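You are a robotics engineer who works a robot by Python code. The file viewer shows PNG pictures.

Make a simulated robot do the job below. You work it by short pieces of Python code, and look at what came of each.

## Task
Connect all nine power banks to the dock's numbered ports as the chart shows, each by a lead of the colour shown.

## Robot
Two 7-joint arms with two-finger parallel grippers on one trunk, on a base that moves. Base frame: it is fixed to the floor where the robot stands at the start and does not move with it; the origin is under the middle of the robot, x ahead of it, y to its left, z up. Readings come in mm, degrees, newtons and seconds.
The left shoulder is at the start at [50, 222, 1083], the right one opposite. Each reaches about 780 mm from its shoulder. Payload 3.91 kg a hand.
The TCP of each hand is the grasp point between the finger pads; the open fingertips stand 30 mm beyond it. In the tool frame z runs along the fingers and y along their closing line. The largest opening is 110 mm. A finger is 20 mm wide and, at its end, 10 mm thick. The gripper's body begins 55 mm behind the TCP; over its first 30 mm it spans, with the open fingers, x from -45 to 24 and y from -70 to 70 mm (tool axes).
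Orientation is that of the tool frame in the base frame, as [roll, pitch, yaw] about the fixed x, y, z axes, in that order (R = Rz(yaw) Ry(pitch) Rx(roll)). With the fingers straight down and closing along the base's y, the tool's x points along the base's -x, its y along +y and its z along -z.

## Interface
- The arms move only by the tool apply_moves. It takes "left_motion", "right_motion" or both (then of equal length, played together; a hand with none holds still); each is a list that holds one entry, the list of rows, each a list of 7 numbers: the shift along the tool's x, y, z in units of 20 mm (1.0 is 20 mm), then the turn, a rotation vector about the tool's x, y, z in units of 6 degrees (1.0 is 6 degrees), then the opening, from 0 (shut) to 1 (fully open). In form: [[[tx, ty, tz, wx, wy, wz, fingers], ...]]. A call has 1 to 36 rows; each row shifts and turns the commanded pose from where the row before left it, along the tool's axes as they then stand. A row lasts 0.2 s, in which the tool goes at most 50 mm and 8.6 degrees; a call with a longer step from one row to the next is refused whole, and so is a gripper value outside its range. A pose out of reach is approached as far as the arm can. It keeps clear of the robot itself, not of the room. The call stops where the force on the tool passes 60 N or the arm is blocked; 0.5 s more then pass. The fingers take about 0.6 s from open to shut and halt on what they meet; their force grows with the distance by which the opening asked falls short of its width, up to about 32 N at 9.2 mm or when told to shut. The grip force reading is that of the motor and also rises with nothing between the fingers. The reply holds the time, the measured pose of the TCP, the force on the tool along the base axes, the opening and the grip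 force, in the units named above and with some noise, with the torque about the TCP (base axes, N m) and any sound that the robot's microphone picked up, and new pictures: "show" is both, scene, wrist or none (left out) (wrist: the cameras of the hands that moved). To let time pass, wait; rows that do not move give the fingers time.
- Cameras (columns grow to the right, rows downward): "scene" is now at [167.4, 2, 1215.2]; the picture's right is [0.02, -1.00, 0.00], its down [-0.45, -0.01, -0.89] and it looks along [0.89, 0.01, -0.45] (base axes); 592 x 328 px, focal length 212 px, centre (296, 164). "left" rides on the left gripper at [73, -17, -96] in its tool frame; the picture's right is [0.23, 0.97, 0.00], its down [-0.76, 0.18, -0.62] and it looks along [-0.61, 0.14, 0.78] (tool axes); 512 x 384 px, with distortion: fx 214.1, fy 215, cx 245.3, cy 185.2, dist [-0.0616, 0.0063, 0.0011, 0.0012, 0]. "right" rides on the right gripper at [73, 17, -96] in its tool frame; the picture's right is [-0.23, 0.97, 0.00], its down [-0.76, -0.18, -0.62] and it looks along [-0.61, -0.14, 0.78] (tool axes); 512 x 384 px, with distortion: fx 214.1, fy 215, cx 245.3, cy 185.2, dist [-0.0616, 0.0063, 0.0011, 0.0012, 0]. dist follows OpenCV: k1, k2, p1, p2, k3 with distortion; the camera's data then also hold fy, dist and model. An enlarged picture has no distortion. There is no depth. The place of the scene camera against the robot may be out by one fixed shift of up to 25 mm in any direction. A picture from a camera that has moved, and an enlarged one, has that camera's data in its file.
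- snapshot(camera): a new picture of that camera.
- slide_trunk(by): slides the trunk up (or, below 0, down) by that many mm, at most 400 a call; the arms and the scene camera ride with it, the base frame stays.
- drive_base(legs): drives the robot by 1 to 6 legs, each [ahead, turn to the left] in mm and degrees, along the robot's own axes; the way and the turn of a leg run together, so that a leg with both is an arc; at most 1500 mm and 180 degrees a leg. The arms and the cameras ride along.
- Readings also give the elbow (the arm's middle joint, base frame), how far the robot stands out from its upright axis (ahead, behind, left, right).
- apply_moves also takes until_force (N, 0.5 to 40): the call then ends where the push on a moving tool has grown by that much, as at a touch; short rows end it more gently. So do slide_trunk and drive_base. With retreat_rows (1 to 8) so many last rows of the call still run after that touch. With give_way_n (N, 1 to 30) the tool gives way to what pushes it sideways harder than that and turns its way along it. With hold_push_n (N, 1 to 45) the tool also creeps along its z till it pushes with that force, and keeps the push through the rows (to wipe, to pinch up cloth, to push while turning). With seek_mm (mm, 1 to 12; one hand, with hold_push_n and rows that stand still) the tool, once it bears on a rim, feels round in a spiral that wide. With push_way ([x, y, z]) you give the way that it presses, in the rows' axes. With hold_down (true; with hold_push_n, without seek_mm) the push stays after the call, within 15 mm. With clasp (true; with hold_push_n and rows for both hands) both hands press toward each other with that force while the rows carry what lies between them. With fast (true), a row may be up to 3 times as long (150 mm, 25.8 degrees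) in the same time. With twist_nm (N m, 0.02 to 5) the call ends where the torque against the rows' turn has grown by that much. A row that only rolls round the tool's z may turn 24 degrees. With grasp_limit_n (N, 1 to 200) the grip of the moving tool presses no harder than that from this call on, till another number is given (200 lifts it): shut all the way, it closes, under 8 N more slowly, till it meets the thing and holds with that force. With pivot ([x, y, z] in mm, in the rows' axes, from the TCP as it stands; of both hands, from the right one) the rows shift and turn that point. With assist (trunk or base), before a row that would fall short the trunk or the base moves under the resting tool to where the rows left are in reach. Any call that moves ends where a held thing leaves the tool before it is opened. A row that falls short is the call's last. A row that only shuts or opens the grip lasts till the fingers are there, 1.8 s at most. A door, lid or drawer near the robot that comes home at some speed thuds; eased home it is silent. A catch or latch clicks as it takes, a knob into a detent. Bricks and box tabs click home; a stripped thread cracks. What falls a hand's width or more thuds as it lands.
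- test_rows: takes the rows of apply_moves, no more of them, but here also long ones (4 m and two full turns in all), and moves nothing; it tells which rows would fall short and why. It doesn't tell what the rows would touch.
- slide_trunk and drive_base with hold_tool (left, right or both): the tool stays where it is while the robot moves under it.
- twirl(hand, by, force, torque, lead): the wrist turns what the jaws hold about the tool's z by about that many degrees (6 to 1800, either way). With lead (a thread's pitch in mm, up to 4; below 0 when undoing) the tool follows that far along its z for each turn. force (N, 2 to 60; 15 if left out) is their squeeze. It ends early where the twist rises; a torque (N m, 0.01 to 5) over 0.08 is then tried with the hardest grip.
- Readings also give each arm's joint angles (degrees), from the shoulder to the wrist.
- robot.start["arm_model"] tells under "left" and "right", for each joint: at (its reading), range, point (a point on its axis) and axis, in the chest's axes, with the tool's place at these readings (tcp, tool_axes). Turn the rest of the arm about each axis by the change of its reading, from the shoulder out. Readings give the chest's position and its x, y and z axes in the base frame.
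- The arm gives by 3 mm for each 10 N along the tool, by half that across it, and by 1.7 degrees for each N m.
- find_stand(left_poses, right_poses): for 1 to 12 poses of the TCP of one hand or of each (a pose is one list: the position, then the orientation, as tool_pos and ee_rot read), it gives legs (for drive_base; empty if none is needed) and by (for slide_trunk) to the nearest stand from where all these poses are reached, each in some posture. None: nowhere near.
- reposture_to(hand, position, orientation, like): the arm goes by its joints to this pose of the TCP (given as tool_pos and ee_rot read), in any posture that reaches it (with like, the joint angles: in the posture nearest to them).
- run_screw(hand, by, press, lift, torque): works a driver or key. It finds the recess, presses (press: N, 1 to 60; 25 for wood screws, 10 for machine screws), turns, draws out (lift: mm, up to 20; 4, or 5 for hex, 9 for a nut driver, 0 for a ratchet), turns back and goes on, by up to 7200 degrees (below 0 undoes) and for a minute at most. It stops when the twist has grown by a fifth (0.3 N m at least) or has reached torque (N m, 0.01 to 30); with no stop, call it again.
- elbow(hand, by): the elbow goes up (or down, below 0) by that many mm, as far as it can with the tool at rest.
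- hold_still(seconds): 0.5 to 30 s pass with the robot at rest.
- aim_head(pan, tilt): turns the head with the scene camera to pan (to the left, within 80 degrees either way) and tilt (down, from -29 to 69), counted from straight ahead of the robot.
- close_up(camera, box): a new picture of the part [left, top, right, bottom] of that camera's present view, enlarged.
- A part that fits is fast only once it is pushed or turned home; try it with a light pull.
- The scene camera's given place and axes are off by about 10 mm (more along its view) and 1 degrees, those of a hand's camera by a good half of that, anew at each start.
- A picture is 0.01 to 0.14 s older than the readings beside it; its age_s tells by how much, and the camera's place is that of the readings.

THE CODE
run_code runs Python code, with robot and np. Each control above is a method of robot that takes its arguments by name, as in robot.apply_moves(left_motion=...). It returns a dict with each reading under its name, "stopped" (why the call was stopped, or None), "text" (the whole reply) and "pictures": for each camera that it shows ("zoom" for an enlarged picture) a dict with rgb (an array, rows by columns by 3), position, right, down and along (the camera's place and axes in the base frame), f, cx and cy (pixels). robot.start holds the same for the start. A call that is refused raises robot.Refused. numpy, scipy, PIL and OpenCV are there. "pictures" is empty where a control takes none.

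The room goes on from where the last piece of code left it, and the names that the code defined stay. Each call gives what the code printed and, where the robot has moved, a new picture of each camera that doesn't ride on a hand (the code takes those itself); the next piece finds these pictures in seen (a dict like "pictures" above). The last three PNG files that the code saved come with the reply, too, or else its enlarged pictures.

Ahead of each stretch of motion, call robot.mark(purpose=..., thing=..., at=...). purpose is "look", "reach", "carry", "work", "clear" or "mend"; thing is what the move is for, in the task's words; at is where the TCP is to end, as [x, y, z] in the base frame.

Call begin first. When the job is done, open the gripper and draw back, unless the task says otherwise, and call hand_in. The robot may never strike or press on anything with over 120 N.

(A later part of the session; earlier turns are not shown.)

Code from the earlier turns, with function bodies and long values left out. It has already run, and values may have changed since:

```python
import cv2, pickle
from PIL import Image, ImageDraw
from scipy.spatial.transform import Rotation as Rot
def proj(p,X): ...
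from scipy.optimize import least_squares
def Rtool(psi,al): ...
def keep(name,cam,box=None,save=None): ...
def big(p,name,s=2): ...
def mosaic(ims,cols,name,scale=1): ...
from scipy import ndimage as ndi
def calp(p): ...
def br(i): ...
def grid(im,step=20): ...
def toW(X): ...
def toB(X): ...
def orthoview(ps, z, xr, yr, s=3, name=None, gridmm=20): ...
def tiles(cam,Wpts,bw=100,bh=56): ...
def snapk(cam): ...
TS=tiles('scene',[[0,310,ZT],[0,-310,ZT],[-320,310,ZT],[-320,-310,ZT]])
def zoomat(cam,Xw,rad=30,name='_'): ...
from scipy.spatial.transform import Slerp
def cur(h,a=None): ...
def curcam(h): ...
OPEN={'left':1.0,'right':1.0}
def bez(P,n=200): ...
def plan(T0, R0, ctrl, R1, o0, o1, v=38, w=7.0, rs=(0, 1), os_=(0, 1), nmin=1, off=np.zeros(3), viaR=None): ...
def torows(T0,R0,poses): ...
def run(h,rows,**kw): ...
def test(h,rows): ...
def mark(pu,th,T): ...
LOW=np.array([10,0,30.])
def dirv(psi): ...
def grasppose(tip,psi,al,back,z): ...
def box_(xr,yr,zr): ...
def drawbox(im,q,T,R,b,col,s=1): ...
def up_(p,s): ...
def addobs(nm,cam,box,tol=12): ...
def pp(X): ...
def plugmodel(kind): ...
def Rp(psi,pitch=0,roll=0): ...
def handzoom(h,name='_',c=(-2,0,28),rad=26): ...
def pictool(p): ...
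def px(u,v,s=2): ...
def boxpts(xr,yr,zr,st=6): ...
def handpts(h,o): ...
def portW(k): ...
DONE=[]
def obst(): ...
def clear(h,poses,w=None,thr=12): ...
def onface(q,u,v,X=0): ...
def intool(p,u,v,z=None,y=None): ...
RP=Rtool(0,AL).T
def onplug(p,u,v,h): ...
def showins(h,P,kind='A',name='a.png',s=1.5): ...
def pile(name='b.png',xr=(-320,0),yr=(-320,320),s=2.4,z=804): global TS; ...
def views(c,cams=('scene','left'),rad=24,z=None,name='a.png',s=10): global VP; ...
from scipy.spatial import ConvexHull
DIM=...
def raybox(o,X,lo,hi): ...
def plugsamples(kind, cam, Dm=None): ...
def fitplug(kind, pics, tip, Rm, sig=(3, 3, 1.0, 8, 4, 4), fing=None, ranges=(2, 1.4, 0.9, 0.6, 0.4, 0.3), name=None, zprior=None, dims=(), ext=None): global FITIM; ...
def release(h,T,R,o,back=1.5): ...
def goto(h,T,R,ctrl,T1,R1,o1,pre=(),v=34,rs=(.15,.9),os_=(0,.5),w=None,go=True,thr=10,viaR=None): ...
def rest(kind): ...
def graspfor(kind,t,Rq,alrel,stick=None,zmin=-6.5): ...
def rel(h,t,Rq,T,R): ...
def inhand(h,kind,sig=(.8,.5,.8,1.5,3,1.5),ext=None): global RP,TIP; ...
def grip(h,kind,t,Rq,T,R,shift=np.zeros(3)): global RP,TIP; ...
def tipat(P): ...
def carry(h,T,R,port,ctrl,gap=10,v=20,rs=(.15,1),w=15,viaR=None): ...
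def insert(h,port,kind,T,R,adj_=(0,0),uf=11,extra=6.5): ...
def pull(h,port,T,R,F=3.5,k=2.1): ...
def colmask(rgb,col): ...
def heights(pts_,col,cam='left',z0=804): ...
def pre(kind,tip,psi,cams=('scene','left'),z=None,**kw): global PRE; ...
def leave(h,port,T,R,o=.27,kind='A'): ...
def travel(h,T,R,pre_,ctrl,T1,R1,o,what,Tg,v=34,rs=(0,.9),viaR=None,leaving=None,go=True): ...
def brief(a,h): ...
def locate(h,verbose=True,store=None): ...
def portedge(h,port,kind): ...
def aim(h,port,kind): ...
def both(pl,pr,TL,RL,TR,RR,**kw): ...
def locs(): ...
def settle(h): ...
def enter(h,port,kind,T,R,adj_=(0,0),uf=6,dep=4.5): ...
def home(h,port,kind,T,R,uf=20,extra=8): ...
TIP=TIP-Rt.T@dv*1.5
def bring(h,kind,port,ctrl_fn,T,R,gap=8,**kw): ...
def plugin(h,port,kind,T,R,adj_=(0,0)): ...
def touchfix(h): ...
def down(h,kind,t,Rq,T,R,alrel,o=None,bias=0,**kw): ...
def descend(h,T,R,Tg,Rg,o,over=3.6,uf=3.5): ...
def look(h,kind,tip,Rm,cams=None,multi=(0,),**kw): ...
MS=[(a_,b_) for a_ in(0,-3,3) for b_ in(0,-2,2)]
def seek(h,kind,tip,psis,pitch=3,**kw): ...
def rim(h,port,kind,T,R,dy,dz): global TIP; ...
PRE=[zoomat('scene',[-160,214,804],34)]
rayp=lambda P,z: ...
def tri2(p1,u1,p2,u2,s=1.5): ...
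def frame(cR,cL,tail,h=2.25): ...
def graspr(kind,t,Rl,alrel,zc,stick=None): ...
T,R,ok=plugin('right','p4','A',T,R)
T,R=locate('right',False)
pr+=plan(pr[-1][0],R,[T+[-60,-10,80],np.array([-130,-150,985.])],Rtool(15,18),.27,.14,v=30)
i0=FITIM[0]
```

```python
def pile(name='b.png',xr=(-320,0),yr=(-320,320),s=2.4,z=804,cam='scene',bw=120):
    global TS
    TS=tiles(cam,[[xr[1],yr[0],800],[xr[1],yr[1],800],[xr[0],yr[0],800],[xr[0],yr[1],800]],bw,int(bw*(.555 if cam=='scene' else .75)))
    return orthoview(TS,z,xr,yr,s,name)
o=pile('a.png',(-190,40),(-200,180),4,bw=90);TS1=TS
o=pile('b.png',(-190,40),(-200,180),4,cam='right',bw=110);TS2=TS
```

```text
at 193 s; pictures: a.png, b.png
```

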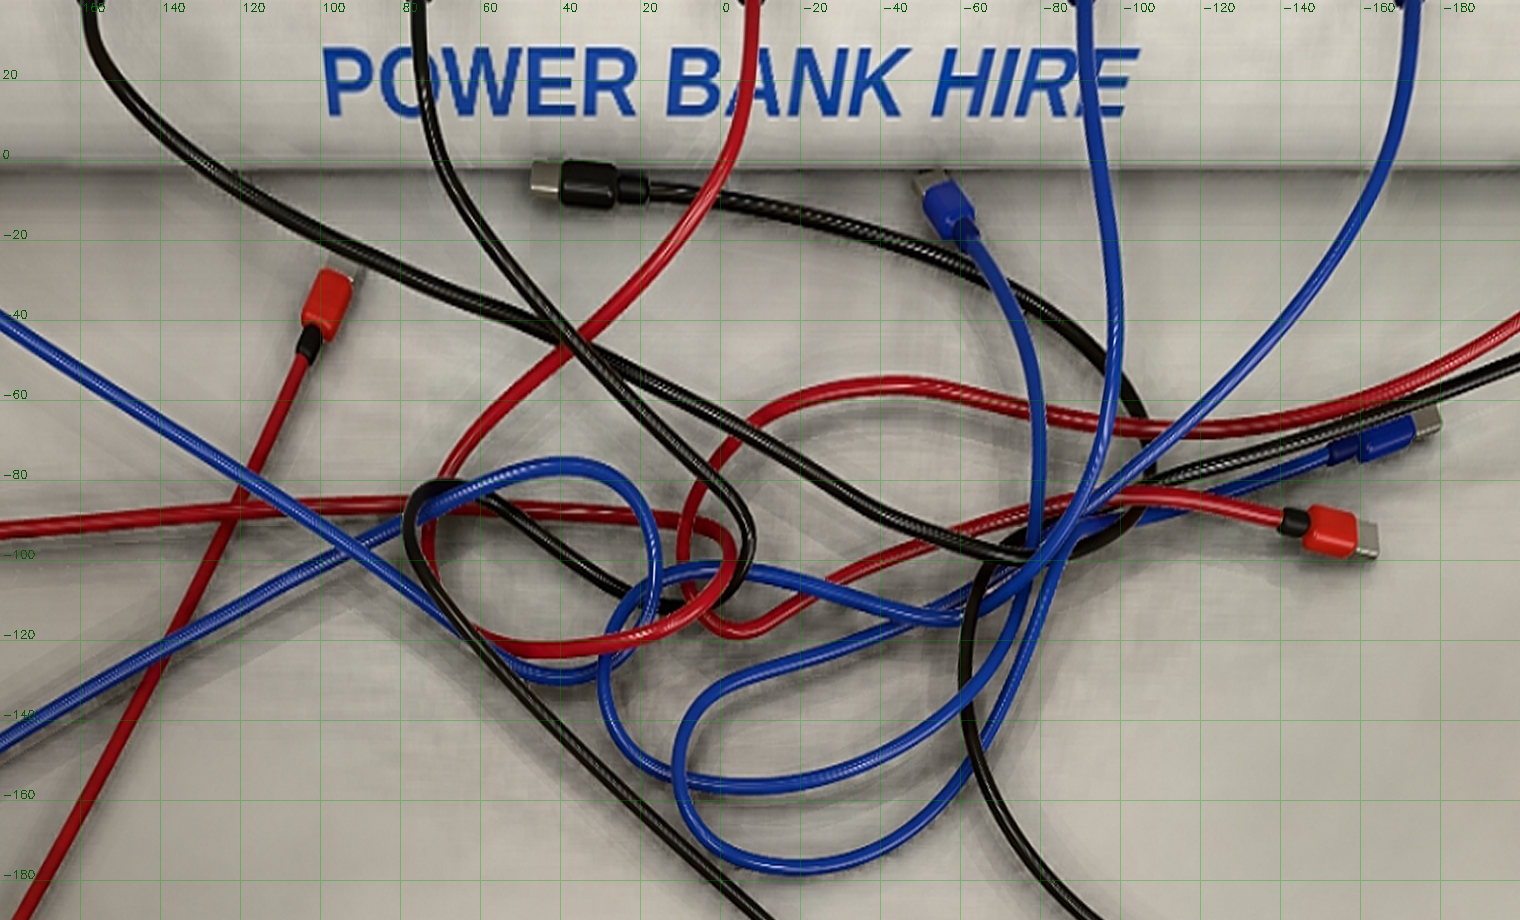

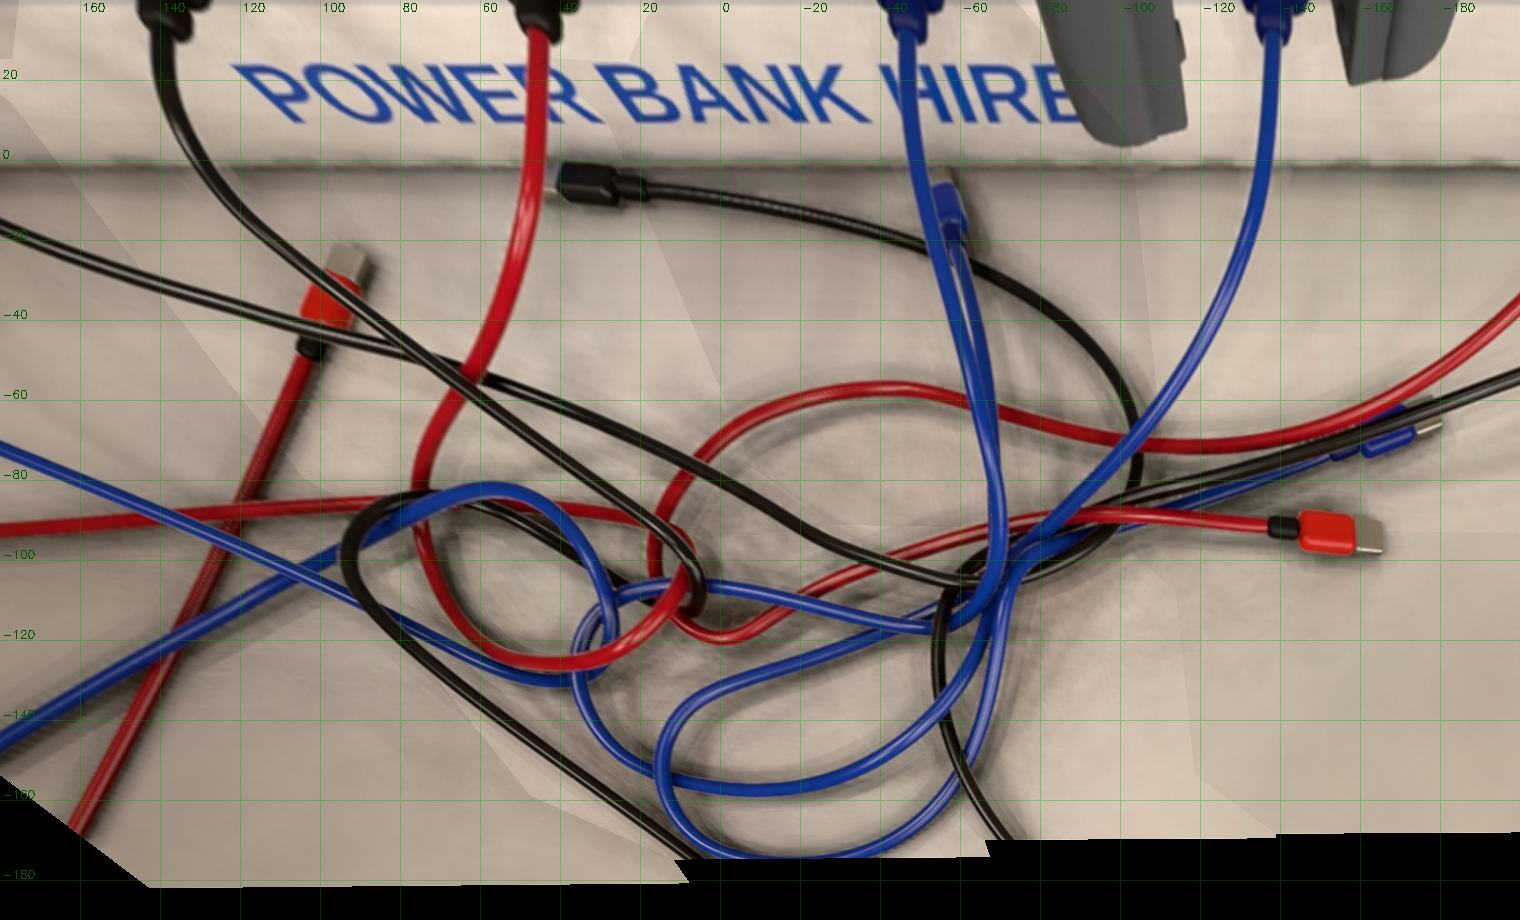

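```python
from scipy.interpolate import splprep,splev
class Stereo:
    def __init__(s,T1,T2,xr,yr,sc=3):
        s.xr,s.yr,s.sc=xr,yr,sc;s.c1=toW(calp(T1[0])['position']);s.c2=toW(calp(T2[0])['position'])
        s.o2=orthoview(T2,804,xr,yr,sc,None,0);s.dt={}
        for c in'rbk':
            m=colmask(s.o2,c)&(s.o2.sum(2)>0);m=ndi.binary_closing(m,iterations=2);s.dt[c]=((ndi.distance_transform_edt(~m)-ndi.distance_transform_edt(m))/sc).astype(np.float32)
    def trace(s,pts_,col,z0=None,z1=None,zmax=960):
        P=np.array(pts_,float);tck,_=splprep(P.T,s=0,k=min(3,len(P)-1));L=np.linalg.norm(np.diff(P,axis=0),axis=1).sum();n=max(4,int(L/3));A=np.array(splev(np.linspace(0,1,n),tck)).T
        zs_=np.arange(801,zmax,1.);A3=np.c_[A,np.full(n,804.)];X=s.c1+(A3-s.c1)[:,None]*((zs_-s.c1[2])/(804-s.c1[2]))[None,:,None]
        B=s.c2+(X-s.c2)*((804-s.c2[2])/(X[...,2]-s.c2[2]))[...,None];u=((s.yr[1]-B[...,1])*s.sc).astype(np.float32);v=((s.xr[1]-B[...,0])*s.sc).astype(np.float32)
        C=np.minimum(cv2.remap(s.dt[col],u,v,cv2.INTER_LINEAR,borderMode=cv2.BORDER_CONSTANT,borderValue=1.5),2.)
        if z0: C[0]+=np.abs(zs_-z0)*2
        if z1: C[-1]+=np.abs(zs_-z1)*2
        D=(zs_[:,None]-zs_[None])**2*.12;acc=C[0].copy();bk=[]
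        for i in range(1,n): M=acc[None]+D;bk.append(M.argmin(1));acc=M.min(1)+C[i]
        j=[acc.argmin()]
        for b in bk[::-1]: j.append(b[j[-1]])
        j=j[::-1];Y=X[np.arange(n),j];return ndi.uniform_filter1d(Y,3,axis=0,mode='nearest')
def opx(l,xr=(-190,40),yr=(-200,180),s=4): return [(xr[1]-v/s,yr[1]-u/s) for u,v in l]
SS=Stereo(TS1,TS2,(-190,40),(-200,180))
CB={}
CB['K1A']=SS.trace(opx([(88,5),(110,75),(190,155),(330,238),(480,305),(640,375),(800,465),(930,533),(1030,556)]),'k',z0=859)
CB['K3A']=SS.trace(opx([(420,5),(428,120),(470,220),(560,330),(680,445),(742,515),(745,570)]),'k',z0=859)
CB['R1A']=SS.trace(opx([(752,5),(745,110),(700,210),(610,308),(510,395),(448,470),(428,540)]),'r',z0=859)
CB['B2A']=SS.trace(opx([(1083,5),(1092,130),(1112,260),(1113,380),(1095,470),(1055,545),(990,608),(930,618),(820,592),(710,570)]),'b',z0=859)
CB['B3A']=SS.trace(opx([(1412,5),(1398,130),(1340,240),(1250,350),(1150,455),(1080,515)]),'b',z0=859)
CB['B2C']=SS.trace(opx([(970,238),(1015,305),(1037,400),(1038,500),(1028,580),(1000,665),(930,735),(820,780)]),'b')
CB['K1C']=SS.trace(opx([(650,190),(800,212),(950,258),(1060,315),(1130,390),(1150,460),(1125,520)]),'k')
CB['R3A']=SS.trace(opx([(1518,320),(1400,385),(1270,425),(1150,425),(1000,398),(880,383),(770,412),(700,480),(682,560)]),'r')
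CB['B1A']=SS.trace(opx([(5,320),(130,400),(260,485),(400,580),(480,640)]),'b',z1=804)
for k,Y in CB.items(): print(k,np.round(Y[::max(1,len(Y)//9)]-[0,0,800]).astype(int).tolist())
```

```text
K1A [[-29, 143, 59], [-42, 134, 51], [-58, 113, 50], [-63, 90, 43], [-68, 65, 37], [-74, 39, 32], [-81, 13, 26], [-92, -13, 23], [-106, -38, 23], [-115, -66, 23]]
K3A [[-31, 72, 60], [-43, 72, 58], [-53, 68, 53], [-59, 61, 45], [-67, 51, 40], [-75, 40, 35], [-85, 28, 33], [-94, 15, 30], [-103, 1, 27], [-113, -5, 20]]
R1A [[-29, 0, 59], [-46, 0, 60], [-58, 4, 58], [-67, 11, 53], [-71, 21, 45], [-73, 33, 36], [-76, 46, 28], [-80, 58, 19], [-86, 69, 10]]
B2A [[-29, -72, 59], [-49, -73, 59], [-67, -77, 56], [-84, -81, 52], [-100, -83, 46], [-111, -81, 36], [-116, -74, 19], [-115, -57, 5], [-116, -32, 10], [-112, -8, 13]]
B3A [[-30, -143, 60], [-44, -142, 61], [-55, -140, 59], [-63, -137, 55], [-69, -132, 50], [-73, -127, 44], [-78, -121, 38], [-84, -113, 33], [-91, -105, 30], [-100, -95, 29], [-105, -85, 24]]
B2C [[-32, -60, 15], [-54, -67, 23], [-71, -72, 23], [-88, -74, 22], [-102, -75, 18], [-118, -73, 16], [-140, -65, 22], [-152, -54, 20], [-153, -41, 9], [-156, -26, 6]]
K1C [[-104, 24, 91], [-110, 10, 95], [-114, -3, 97], [-120, -17, 99], [-123, -30, 98], [-128, -43, 97], [-134, -56, 96], [-139, -68, 91], [-139, -79, 77], [-143, -80, 65]]
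R3A [[-71, -180, 34], [-83, -161, 35], [-81, -146, 23], [-80, -125, 18], [-77, -103, 16], [-71, -80, 13], [-62, -57, 9], [-62, -33, 10], [-72, -10, 12], [-89, 7, 12]]
B1A [[-70, 169, 33], [-77, 157, 33], [-85, 145, 33], [-93, 133, 33], [-98, 122, 30], [-102, 110, 26], [-107, 98, 22], [-112, 86, 18], [-118, 74, 15], [-122, 62, 9]]
at 193 s; pictures: none, as the robot has not moved
```

```python
t,Rq=pre('C',(-23.5,93.5),-20,cams=('scene','right'),sig=(3,3,1,8,5,3));i0=FITIM
THING='red lead, small plug';ZL=800.8
def cabclear(h,poses,w=None,thr=6,keys=None):
    out={}
    for i,(T,R,o) in enumerate(poses):
        wd=max(o*55,(w or 0)/2)
        for k,Y in CB.items():
            if keys and k not in keys: continue
            X=(Y-T)@R;sg=1 if h=='right' else -1
            B={'body':([-23,-58,-105],[24,58,-55]),'hous':([-45,-15,-95],[-22,15,-55]),'cam':([68,min(0,sg*39),-125],[100,max(0,sg*39),-88]),'fL':([-10,wd,10],[10,wd+10,30]),'fR':([-10,-wd-10,10],[10,-wd,30]),'fL2':([-11,wd,-55],[11,wd+16,10]),'fR2':([-11,-wd-16,-55],[11,-wd,10]),'slot':([-10,-wd,-55],[10,wd,24])}
            for pn,(lo,hi) in B.items():
                d=np.maximum(np.array(lo)-X,X-np.array(hi));d=np.where((d>0).any(1),np.linalg.norm(np.maximum(d,0),axis=1),d.max(1)).min()-1.75
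                if d<thr and d<out.get((k,pn),(99,))[0]: out[(k,pn)]=(round(float(d),1),i)
    print('cables',out)
CB.pop('K1C')
Tg,Rg,zc=graspfor('C',t,Rq,17,stick=8.6,zmin=-5);print(zc,Tg+Rg@LOW)
lo=Tg+Rg@LOW;T,R=locate('left',False);Rm=Rtool(-20,25);lm=lo+[4,0,62]
ps=plan(T,R,[np.array([-100,220,930.]),lm+[-8,10,60],lm],Rm,OPEN['left'],.18,v=30,off=LOW,rs=(0,.85))
ps2=plan(ps[-1][0],Rm,[lo+[4,0,35],lo+[0,0,11]],Rg,.18,.18,v=14,off=LOW,rs=(.15,1))
clear('left',ps+ps2);cabclear('left',ps+ps2+[(Tg,Rg,.18)]);test('left',torows(T,R,ps+ps2));print(len(ps),len(ps2))
mosaic(i0,2,'a.png')
```

```text
fit C tip [-24.48  93.65 803.03] psi,pitch(down+),roll [-20.94   0.58  -1.79] centre z 803.16 good 74/78 {}
-2.505423170662714 [-50.4  103.57 800.8 ]
clearance {('fing', 'p4'): (9.3, 15), ('hous', 'banks'): (7.3, 17), ('fing', 'p3'): (11.1, 17)} of 20
cables {('K3A', 'fR'): (5.9, 15), ('K1A', 'fL'): (0.0, 17), ('K1A', 'fR'): (2.7, 17), ('K1A', 'fL2'): (-8.5, 20), ('K1A', 'fR2'): (-7.9, 20), ('K1A', 'slot'): (-5.9, 20), ('K3A', 'fR2'): (1.9, 17)}
every row is in reach
15 5
at 193 s; pictures: scene, a.png
```

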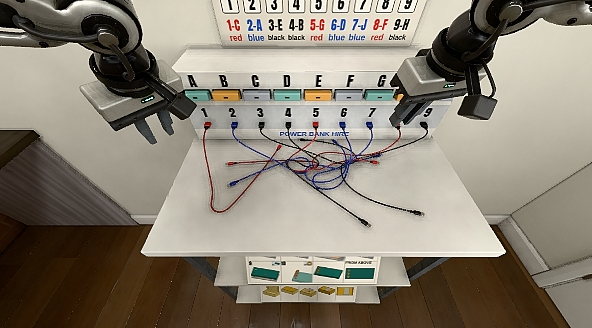

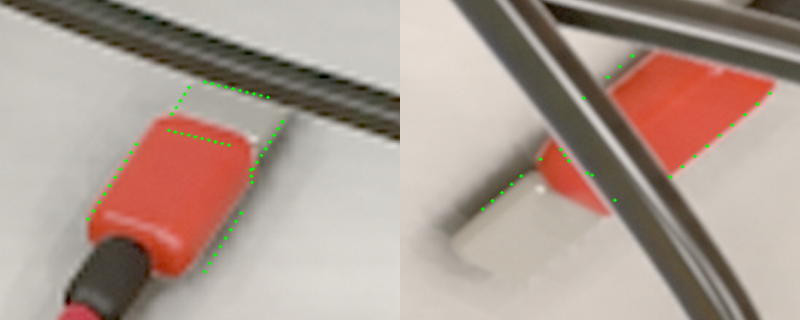

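```python
t=np.array([-22.6,93,802.8]);Rq=Rp(-21,1.5);Tg,Rg,zc=graspfor('C',t,Rq,17,stick=8.6,zmin=-5);lo=Tg+Rg@LOW;lm=lo+[8,-3,62];Rm=Rtool(-20,26)
ps=plan(T,R,[np.array([-100,220,930.]),lm+[-8,10,60],lm],Rm,OPEN['left'],.12,v=30,off=LOW,rs=(0,.85))
ps+=plan(ps[-1][0],Rm,[lo+[9,-3,30],lo+[0,0,11]],Rg,.12,.18,v=12,off=LOW,rs=(.2,1),os_=(.4,1))
clear('left',ps);cabclear('left',ps)
mark('reach',THING+' for bank C',Tg);a=run('left',torows(T,R,ps));settle('left')
T,R=locate('left');t,Rq=look('left','C',t,Rq,multi=MS,sig=(3,3,1,6,4,3),ext=rest('C'));rel('left',t,Rq,T,R)
p=handzoom('left',c=(0,0,36),rad=28);Image.fromarray(br(up_(p,1.3))).save('b.png')
```

```text
clearance {('body', 'banks'): (8.9, 17), ('hous', 'banks'): (3.0, 17), ('fing', 'p4'): (2.6, 16), ('wrist', 'banks'): (9.4, 20), ('fing', 'p3'): (11.8, 20)} of 21
cables {('K3A', 'fR'): (5.5, 16), ('K1A', 'fL2'): (-5.2, 20), ('K3A', 'fR2'): (1.6, 18), ('K1A', 'fR'): (5.9, 18), ('K1A', 'fR2'): (-2.9, 20), ('K1A', 'slot'): (-0.7, 20)}
left t=198.0 TCP [-46.9 103.2 843.4] psi -20.9 al 15.5 roll -0.1 F [1.6 1.  1.2] grip 20.1 0.5 q [90, 18, -116, 73, -92, 53, -143] | 
locate left [] corr [0. 0. 0. 0. 0. 0.] res 0.0 TCP [-47.16 100.27 842.5 ]
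fit C tip [-25.49  92.28 803.28] psi,pitch(down+),roll [-23.27  -1.39   4.95] centre z 802.95 good 40/50 {}
low corner in plug frame [-24.51  -0.61   8.32] front corner [-5.13  0.58 13.1 ] low z 810.9 rel [  3.51 -13.82  -5.1 ]
at 198 s; pictures: scene, a.png, b.png
```

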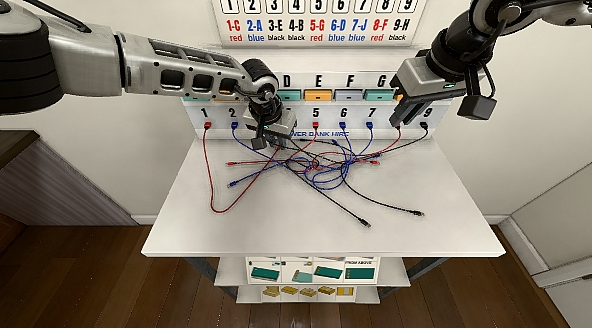

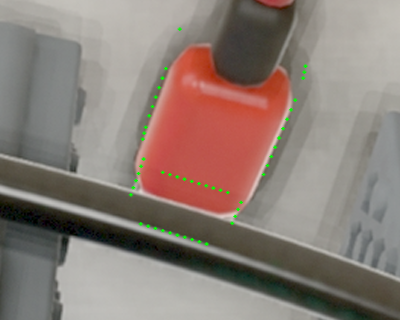

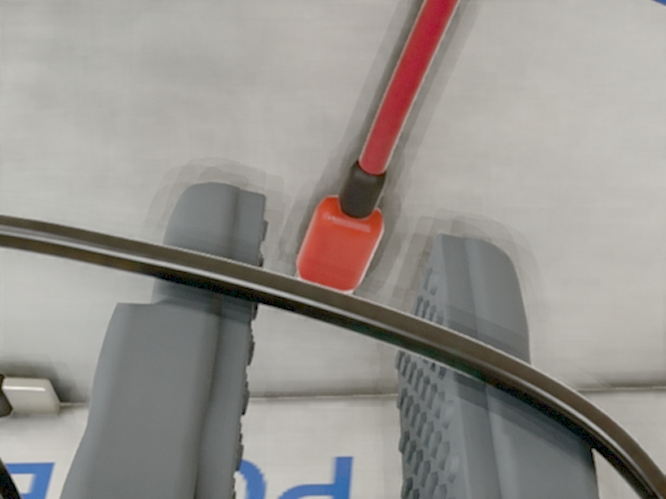

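```python
_sp=np.array([[np.cos(a)*np.cos(b),np.sin(a)*np.cos(b),np.sin(b)] for b in np.radians(np.arange(-80,81,20)) for a in np.radians(np.arange(0,360,15))])
def bodypts(d):
    r=d['orr'];c=np.array([-d['ml']-d['ol']/2,0,0]);hf=np.array([d['ol']/2,d['ow'],d['oh']])-r;return c+np.sign(_sp+1e-9)*hf+r*_sp
def bodycontour(p,col,t,Rq,kind):
    rgb=p['rgb'];r_,g_,b_=[rgb[...,i].astype(float) for i in range(3)]
    m={'r':(r_-(g_+b_)/2)>.3*r_+8,'b':(b_-(g_+r_)/2)>.25*b_+6}[col];q=calp(p);d=DIM[kind]
    c=proj(q,toB(t+Rq@[-d['ml']-d['ol']/2,0,0]))[0];sc=q['f']/((toB(t)-q['position'])@q['along'])
    m=cv2.morphologyEx(m.astype(np.uint8),cv2.MORPH_OPEN,np.ones((3,3),np.uint8));cs,_=cv2.findContours(m,cv2.RETR_EXTERNAL,cv2.CHAIN_APPROX_NONE)
    cn=max(cs,key=lambda k:cv2.pointPolygonTest(k,tuple(map(float,c)),True));C=cn[::3,0].astype(float)
    hull=cv2.convexHull(cn);on=np.array([abs(cv2.pointPolygonTest(hull,tuple(u),True))<1.5 for u in C]);return q,C[on],sc
def polyd(uv,C):
    H=ConvexHull(uv).equations;return (C@H[:,:2].T+H[:,2]).max(1)
def fitbody(kind,pics,col,t,Rq,sig=(3,3,1,6,4,3),dims=(),ext=None):
    M=[bodycontour(p,col,t,Rq,kind) for p in pics];D0=DIM[kind]
    def pose(x): return t+Rq@x[:3],Rq@Rp(*x[3:6]),{**D0,**{k:D0[k]+x[6+i] for i,k in enumerate(dims)}}
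    def f(x):
        t1,R1,d=pose(x);X=toB(bodypts(d)@R1.T+t1);e=[np.arcsinh((polyd(proj(q,X),C)+.5)/(.15*sc))*np.sqrt(40/len(C)) for q,C,sc in M]
        return np.concatenate(e+[x[:6]/np.array(sig),x[6:]/.7]+([ext(t1,R1)] if ext else []))
    s=least_squares(f,np.zeros(6+len(dims)),diff_step=None,x_scale=1.);t1,R1,d=pose(s.x)
    print('body fit tip',t1,Rot.from_matrix(R1).as_euler('ZYX',degrees=True),{k:round(float(d[k]),2) for k in dims},'rms %.2f'%np.sqrt((s.fun**2).mean()))
    out=[]
    for p,(q,C,sc) in zip(pics,M):
        uv=proj(q,toB(bodypts(d)@R1.T+t1));c=proj(q,toB(t1+R1@[-d['ml']*1.5,0,0]))[0];k=400/(sc*34);A_=np.array([[k,0,200-k*c[0]],[0,k,160-k*c[1]]]);im=cv2.warpAffine(br(p['rgb']),A_,(400,320),flags=cv2.INTER_CUBIC)
        cv2.polylines(im,[cv2.convexHull(np.int32((uv*k+A_[:,2])*8))],True,(0,255,0),1,cv2.LINE_AA,3)
        V,E=box_((-d['ml'],0),(-d['mw'],d['mw']),(d['mh'],d['mh']));uv=proj(q,toB(V@R1.T+t1))*k+A_[:,2];cv2.polylines(im,[cv2.convexHull(np.int32(uv*8))],True,(255,255,0),1,cv2.LINE_AA,3);out.append(im)
    global FITIM;FITIM=out;mosaic(out,len(out),'a.png');return t1,R1
tt,RR_=fitbody('C',[zoomat('scene',[-97,222,803],20)],'r',np.array([-97.5,235,802.8]),Rp(93),sig=(3,3,.2,6,1,1),dims=('ol','ow'));i1=FITIM[0]
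tt,RR_=fitbody('C',[zoomat('left',[-35,97,803],16),PRE[0]],'r',np.array([-22.6,93,802.8]),Rp(-21,1),sig=(3,3,.5,6,2,2),dims=('ol','ow','oh','orr'));mosaic([i1]+FITIM,3,'a.png')
```

```text
body fit tip [-97.15 234.89 802.8 ] [95.75  0.8   0.31] {'ol': 14.64, 'ow': 4.07} rms 0.51
body fit tip [-27.13  92.46 805.68] [-21.3    9.24   3.75] {'ol': 15.3, 'ow': 4.5, 'oh': 3.05, 'orr': 2.22} rms 0.82
at 198 s; pictures: a.png
```

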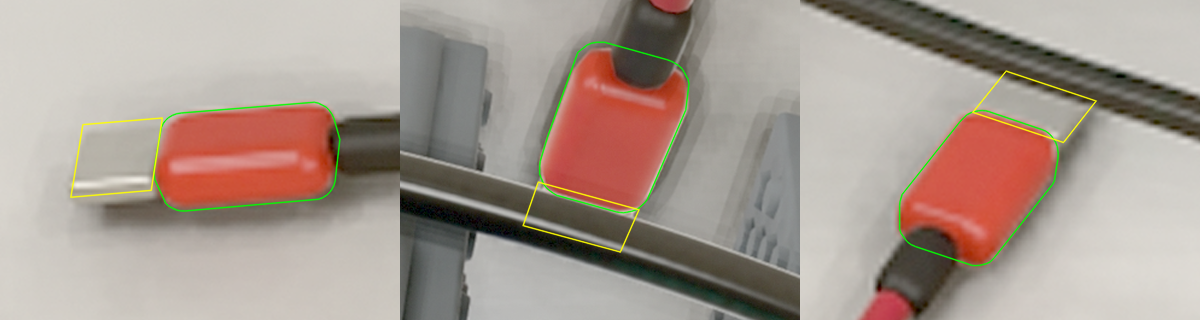

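```python
DIM['C'].update(ol=14.5,ow=4.55,oh=2.9,orr=2.)
def lookb(h,col,t,Rq,kind='C',sig=(3,3,1,5,2,2),ext='rest'):
    p=zoomat(h,t+Rq@[-13,0,0],16);return fitbody(kind,[p],col,np.array(t,float),Rq,sig=sig,ext=rest(kind) if ext=='rest' else ext)
t,Rq=lookb('left','r',np.array([-22.6,92,802.7]),Rp(-21,1));rel('left',t,Rq,T,R)
Tg,Rg,zc=graspfor('C',t,Rq,17,stick=8.6,zmin=-5)
a=descend('left',T,R,Tg,Rg,.17);settle('left');T,R=locate('left',False)
if a['stopped']: T,R=touchfix('left')
t,Rq=lookb('left','r',t,Rq);rel('left',t,Rq,T,R);i1=FITIM[0]
p=handzoom('left',c=(0,0,32),rad=22);mosaic([i1,br(up_(p,1))],2,'a.png')
```

```text
body fit tip [-22.62  90.95 802.16] [-23.42   4.12   0.4 ] {} rms 0.35
low corner in plug frame [-28.42  -1.26   6.75] front corner [-9.59 -0.39 13.44] low z 810.9 rel [  2.65 -19.55  -0.68]
left t=200.0 TCP [-46.3 102.9 832.6] psi -23.6 al 12.9 roll -0.1 F [ 0.2 -0.5  1.1] grip 19.5 0.1 q [88, 17, -115, 69, -89, 54, -150] | stopped in row 7 (left hand): the force on the tool changed by as much
touch off by 0.44
body fit tip [-22.25  90.8  802.11] [-23.36   4.28   1.38] {} rms 1.41
low corner in plug frame [-28.19   0.55  -3.47] front corner [-9.08  0.66  2.44] low z 800.8 rel [  0.34 -17.17  -1.65]
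at 200 s; pictures: scene, a.png
```

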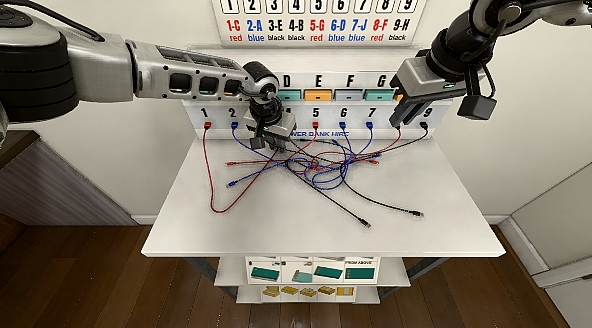

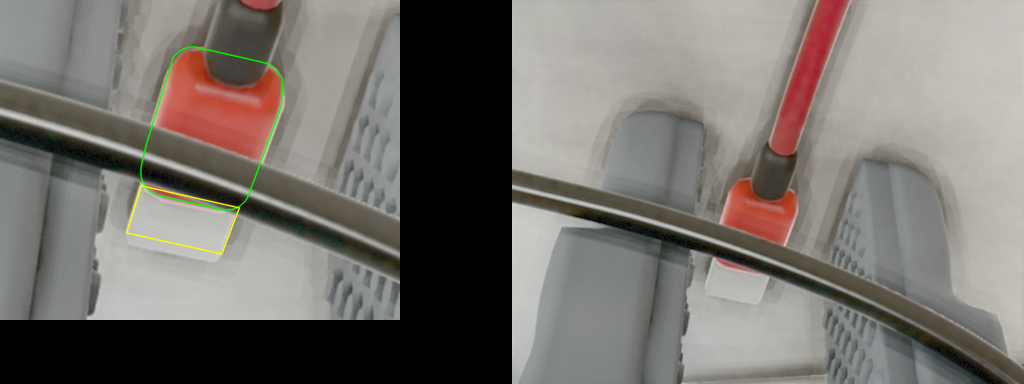

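```python
def grip(h,kind,t,Rq,T,R,shift=np.zeros(3),fit=True):
    global TIP,RP
    T1=T+shift
    a=run(h,torows(T,R,([(T1,R,OPEN[h]*.8)] if np.any(shift) else [])+[(T1,R,0)]))
    TIP=R.T@(t-T1);e=Rot.from_matrix(Rq.T@R@Rtool(0,0).T).as_euler('ZYX',degrees=True);RP=Rtool(0,-e[1]).T;TIP[1]=0
    settle(h);T,R=locate(h,False)
    return inhand(h,kind) if fit else (T,R)
def carry2(h,T,R,port,legs,gap=7,v=20,w=9,go=True,**kw):
    # legs: [(control points ending at a waypoint, hand orientation there, rs)], the last one ends before the port
    P=portW(port);T1,R1=tipat(P+[-gap,0,0]);ps=[];Tc,Rc=T,R
    pts_=[T+R@TIP]+[np.array(l[0],float) for l in legs]+[P+[-gap,0,0]];Rs=[R]+[l[1] for l in legs]+[R1]
    return pts_,Rs
def spline(pts_,Rs,o0,o1,off,v=20,w=7.0,os_=(0,1)):
    # smooth way through waypoints of the tool point 'off', with an orientation at each
    from scipy.interpolate import PchipInterpolator
    pts_=np.array(pts_,float);an=np.array([np.degrees(Rot.from_matrix(a.T@b).magnitude()) for a,b in zip(Rs,Rs[1:])])
    c=np.r_[0,np.cumsum(np.maximum(np.linalg.norm(np.diff(pts_,axis=0),axis=1)/v,an/w)+1e-6)];f=PchipInterpolator(c,pts_);sl=Slerp(c,Rot.from_matrix(np.array(Rs)));N=max(2,int(c[-1]))
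    while True:
        t_=np.arange(N+1)/N;e=np.clip((.55*t_+.45*(3*t_**2-2*t_**3))*c[-1],0,c[-1]);RR=sl(e).as_matrix();TT=f(e)-RR@off
        if np.linalg.norm(np.diff(TT,axis=0),axis=1).max()<=min(v*1.35,48) and max(np.degrees(Rot.from_matrix(a.T@b).magnitude()) for a,b in zip(RR,RR[1:]))<=8.3: break
        N+=1
    oo=np.interp(e,c,o1) if np.ndim(o1) else o0+(o1-o0)*np.clip((t_-os_[0])/(os_[1]-os_[0]),0,1)
    return [(TT[i],RR[i],float(oo[i])) for i in range(1,N+1)]
def follow(h,T,R,ps,w=None,go=True,**kw):
    clear(h,ps,w);rows=torows(T,R,ps)
    a=robot.test_rows(**{h+'_motion':[rows]})['text']
    if 'every row is in reach' not in a: print(a);return None
    if go: a=run(h,rows,**kw);settle(h);return a
def lift2(h,port,T,R,way,gap=7,v=18,go=True,**kw):
    P=portW(port);T1,R1=tipat(P+[-gap,0,0]);pts_=[T+R@TIP]+[w_[0] for w_ in way]+[P+[-gap,0,0]];Rs=[R]+[w_[1] for w_ in way]+[R1]
    ps=spline(pts_,Rs,0,0,TIP,v);mark('carry',THING+' to bank '+port,T1);return follow(h,T,R,ps,9,go,**kw)
Rq=Rp(-23.4,1.5);t=np.array([-21.8,90.6,802.6])
T,R=grip('left','C',t,Rq,T,R,fit=False);t0=T+R@TIP
p=handzoom('left',c=(-8,0,30),rad=16);Image.fromarray(br(up_(p,1))).save('b.png')
a=lift2('left','C',T,R,[(t0+[-6,2,25],Rtool(-21,20)),(np.array([-36,102,875.]),Rtool(-12,26)),(np.array([-42,132,935.]),Rtool(-3,19))],go=False)
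```

```text
left t=200.8 TCP [-44.5 104.5 831.6] psi -23.6 al 12.9 roll -0.1 F [0.2 1.1 0.7] grip 8.3 31.9 q [88, 17, -115, 69, -89, 54, -150] | 
clearance {('hous', 'banks'): (7.5, 0), ('wrist', 'banks'): (10.8, 0), ('fing', 'table'): (11.6, 0)} of 10
at 201 s; pictures: scene, b.png
```

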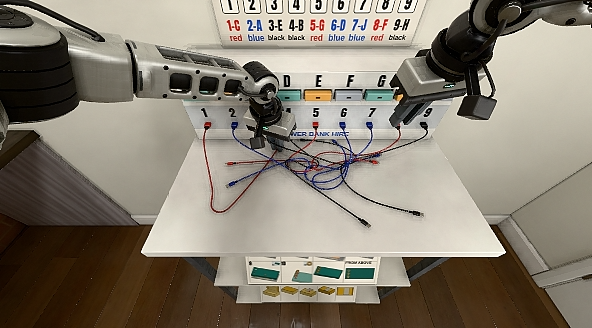

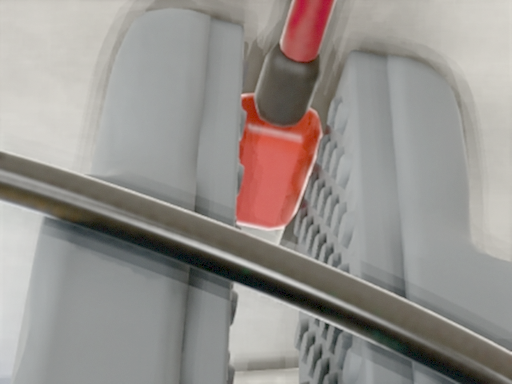

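```python
a=lift2('left','C',T,R,[(t0+[-6,2,25],Rtool(-21,20)),(np.array([-36,102,875.]),Rtool(-12,26)),(np.array([-42,132,935.]),Rtool(-3,19))])
DONE.append('C');T,R=locate('left');DONE.remove('C');P=portW('C')
PH=zoomat('left',T+R@TIP+[-2,0,0],11);q=calp(PH);im=br(up_(PH,2))
drawbox(im,q,T+R@TIP,R@RP,box_((-6.7,0),(-4.15,4.15),(1.25,1.25)),(0,255,0),2);drawbox(im,q,P,np.eye(3),box_((0,0),(-4.65,4.65),(-1.75,1.75)),(255,0,255),2)
Image.fromarray(grid(im)).save('a.png');print(T+R@TIP-P)
```

```text
clearance {('hous', 'banks'): (7.5, 0), ('wrist', 'banks'): (10.8, 0), ('fing', 'table'): (11.6, 0)} of 10
left t=203.3 TCP [-50.4 144.9 970.2] psi 0.0 al 14.3 roll 0.0 F [-0.6 -0.7 -2.5] grip 8.3 32.0 q [104, 25, -111, 81, -87, 69, -125] | 
locate left ['A', 'B', 'D', 'E'] corr [ 0.41 -0.97 -0.23  0.02 -0.07  0.01] res 0.8 TCP [-50.21 144.43 971.35]
[-7.64  0.69 -2.47]
at 204 s; pictures: scene, a.png
```

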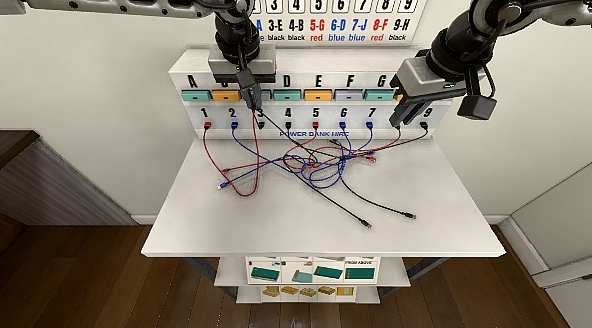

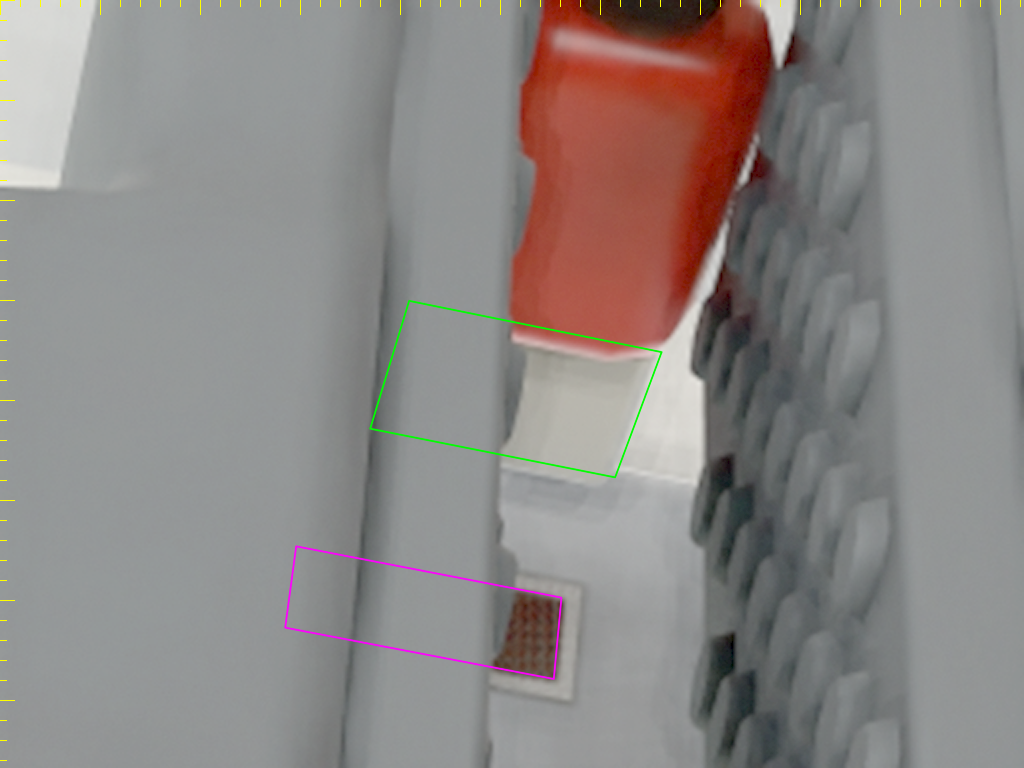

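```python
big(keep('_','scene',[205,75,335,160]),'a.png',2);locs();o=pile();keep('_','right',[250,20,512,200],'c.png');
```

```text
scene corr [-0.01  0.14  0.07 -0.   -0.   -0.01] 7
at 204 s; pictures: a.png, b.png, c.png
```

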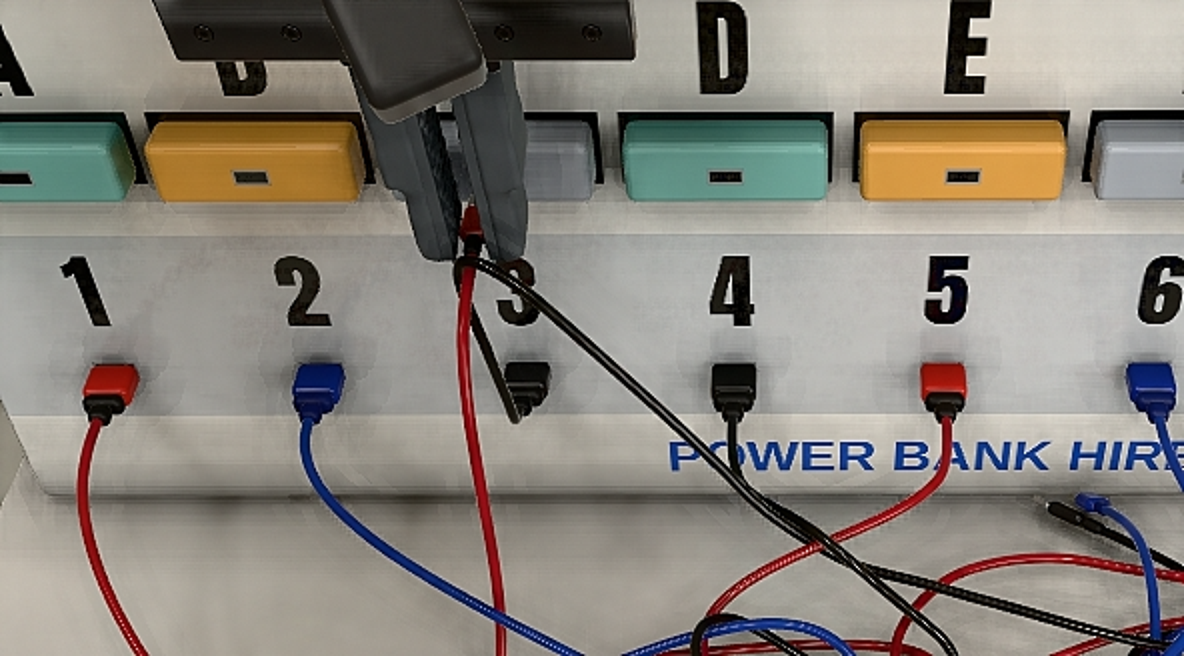

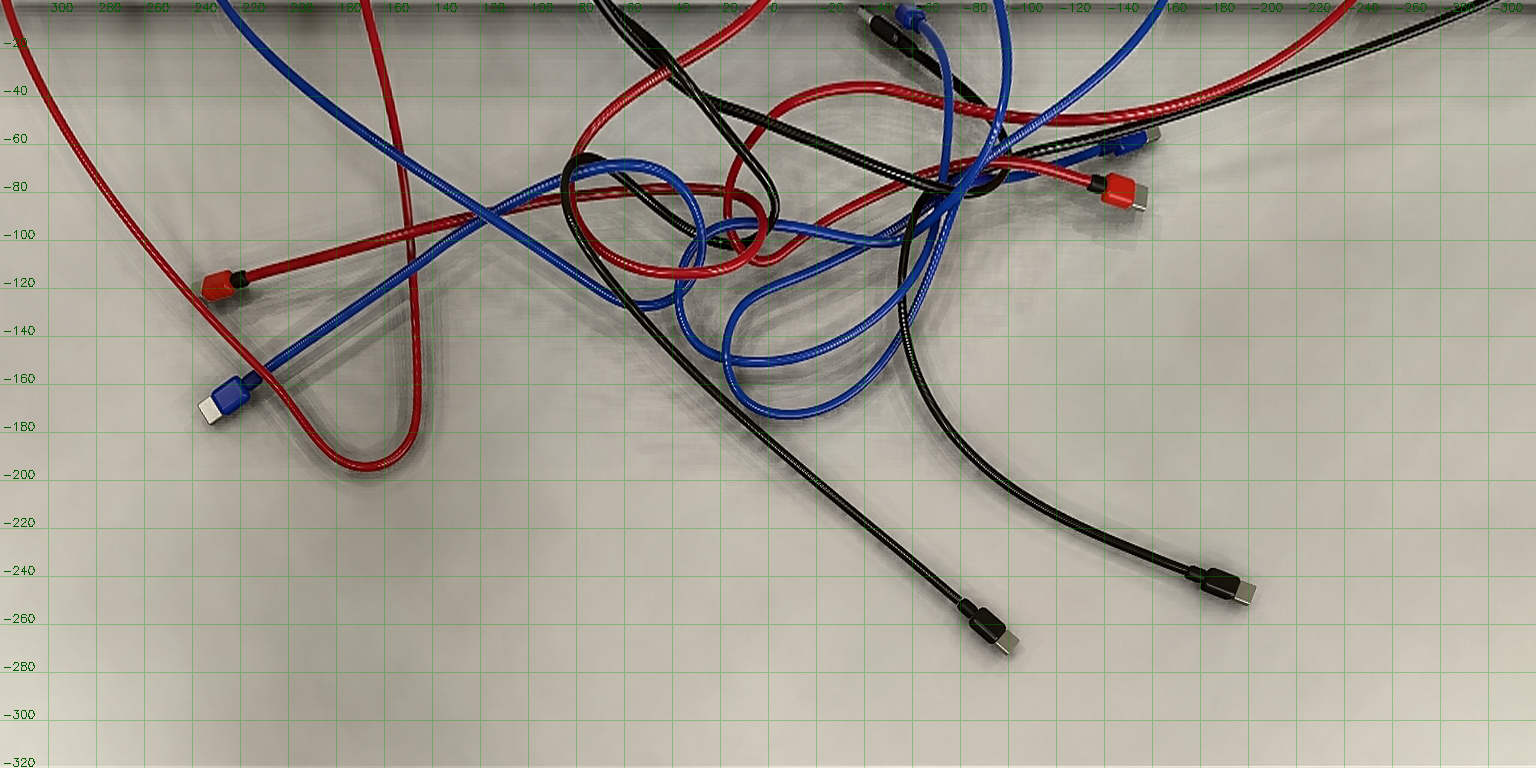

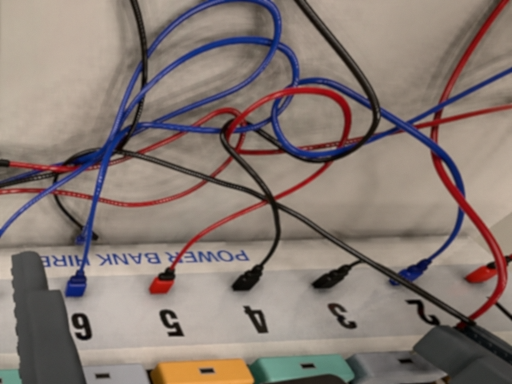

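```python
import inspect
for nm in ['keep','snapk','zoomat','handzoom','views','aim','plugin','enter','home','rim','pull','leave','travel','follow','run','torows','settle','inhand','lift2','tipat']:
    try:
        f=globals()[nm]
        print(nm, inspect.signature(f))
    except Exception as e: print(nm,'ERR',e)
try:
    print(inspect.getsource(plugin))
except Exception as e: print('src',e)
s=robot.snapshot(camera='scene'); l=robot.snapshot(camera='left'); r=robot.snapshot(camera='right')
from PIL import Image
Image.fromarray(s['pictures']['scene']['rgb']).resize((1184,656),Image.LANCZOS).save('a.png')
Image.fromarray(l['pictures']['left']['rgb']).resize((1024,768),Image.LANCZOS).save('b.png')
Image.fromarray(r['pictures']['right']['rgb']).resize((1024,768),Image.LANCZOS).save('c.png')
print(s['text'])
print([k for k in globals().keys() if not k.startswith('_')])
```

```text
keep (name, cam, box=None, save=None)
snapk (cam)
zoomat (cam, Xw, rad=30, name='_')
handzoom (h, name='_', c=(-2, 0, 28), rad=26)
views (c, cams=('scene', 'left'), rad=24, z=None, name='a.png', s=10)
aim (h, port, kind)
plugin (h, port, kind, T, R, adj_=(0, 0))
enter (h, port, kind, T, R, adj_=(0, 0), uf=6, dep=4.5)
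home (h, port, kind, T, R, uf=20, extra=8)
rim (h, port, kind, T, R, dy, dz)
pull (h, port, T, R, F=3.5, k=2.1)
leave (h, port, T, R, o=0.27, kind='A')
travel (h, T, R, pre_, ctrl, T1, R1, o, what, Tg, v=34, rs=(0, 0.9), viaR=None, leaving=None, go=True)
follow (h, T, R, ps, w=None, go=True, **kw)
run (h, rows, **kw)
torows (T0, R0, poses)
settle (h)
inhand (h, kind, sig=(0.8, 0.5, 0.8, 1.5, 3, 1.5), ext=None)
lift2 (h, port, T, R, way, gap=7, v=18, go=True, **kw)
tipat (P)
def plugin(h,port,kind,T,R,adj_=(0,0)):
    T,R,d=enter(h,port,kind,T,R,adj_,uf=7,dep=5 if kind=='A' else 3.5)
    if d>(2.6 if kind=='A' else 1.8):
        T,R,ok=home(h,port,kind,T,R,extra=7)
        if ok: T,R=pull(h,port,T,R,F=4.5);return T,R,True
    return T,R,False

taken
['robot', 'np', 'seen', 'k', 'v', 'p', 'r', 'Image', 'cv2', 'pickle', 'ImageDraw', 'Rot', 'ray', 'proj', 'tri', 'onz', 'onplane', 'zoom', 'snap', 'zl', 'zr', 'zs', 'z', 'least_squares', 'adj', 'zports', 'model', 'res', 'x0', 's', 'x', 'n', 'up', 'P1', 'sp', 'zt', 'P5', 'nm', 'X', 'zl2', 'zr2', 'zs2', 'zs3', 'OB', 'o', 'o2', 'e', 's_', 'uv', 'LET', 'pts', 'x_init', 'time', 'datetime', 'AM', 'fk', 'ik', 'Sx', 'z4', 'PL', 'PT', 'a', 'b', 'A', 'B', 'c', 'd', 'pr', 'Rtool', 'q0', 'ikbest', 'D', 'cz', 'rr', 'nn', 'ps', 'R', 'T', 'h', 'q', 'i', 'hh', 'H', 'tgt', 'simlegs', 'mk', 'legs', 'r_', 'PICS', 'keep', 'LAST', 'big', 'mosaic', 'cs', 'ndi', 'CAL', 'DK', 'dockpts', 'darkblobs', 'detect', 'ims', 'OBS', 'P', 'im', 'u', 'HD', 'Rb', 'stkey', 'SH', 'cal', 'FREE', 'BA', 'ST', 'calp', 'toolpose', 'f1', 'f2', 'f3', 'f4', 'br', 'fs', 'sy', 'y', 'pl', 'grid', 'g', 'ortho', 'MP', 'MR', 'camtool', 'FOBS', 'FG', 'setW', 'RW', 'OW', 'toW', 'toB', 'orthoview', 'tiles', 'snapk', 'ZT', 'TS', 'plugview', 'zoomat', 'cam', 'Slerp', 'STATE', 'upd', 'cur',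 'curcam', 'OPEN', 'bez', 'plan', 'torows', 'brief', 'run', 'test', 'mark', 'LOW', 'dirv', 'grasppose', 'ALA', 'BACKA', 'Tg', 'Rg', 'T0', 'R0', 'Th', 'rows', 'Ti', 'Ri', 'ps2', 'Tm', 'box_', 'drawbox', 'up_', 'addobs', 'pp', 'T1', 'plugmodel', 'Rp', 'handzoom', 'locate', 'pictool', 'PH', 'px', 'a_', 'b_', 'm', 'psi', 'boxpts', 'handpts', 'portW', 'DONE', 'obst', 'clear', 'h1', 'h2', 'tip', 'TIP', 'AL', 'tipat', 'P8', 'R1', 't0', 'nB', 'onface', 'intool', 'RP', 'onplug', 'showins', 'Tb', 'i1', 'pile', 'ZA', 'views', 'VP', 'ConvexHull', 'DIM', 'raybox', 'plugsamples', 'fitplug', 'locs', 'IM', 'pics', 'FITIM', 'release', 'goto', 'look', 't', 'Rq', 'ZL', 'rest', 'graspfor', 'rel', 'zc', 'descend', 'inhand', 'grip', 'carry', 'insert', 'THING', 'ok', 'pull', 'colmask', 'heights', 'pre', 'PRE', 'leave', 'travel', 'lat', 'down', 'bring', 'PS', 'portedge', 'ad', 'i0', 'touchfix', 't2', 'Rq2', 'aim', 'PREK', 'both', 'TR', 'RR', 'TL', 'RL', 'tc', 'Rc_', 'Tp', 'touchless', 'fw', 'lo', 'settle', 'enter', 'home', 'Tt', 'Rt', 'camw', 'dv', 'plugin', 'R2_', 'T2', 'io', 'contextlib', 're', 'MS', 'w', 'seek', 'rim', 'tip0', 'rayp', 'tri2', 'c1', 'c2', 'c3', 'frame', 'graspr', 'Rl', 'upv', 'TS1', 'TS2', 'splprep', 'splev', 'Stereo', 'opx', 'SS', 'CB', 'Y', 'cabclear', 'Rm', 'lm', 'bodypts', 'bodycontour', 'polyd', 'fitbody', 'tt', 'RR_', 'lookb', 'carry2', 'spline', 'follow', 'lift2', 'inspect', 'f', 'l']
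at 204 s; pictures: a.png, b.png, c.png
```

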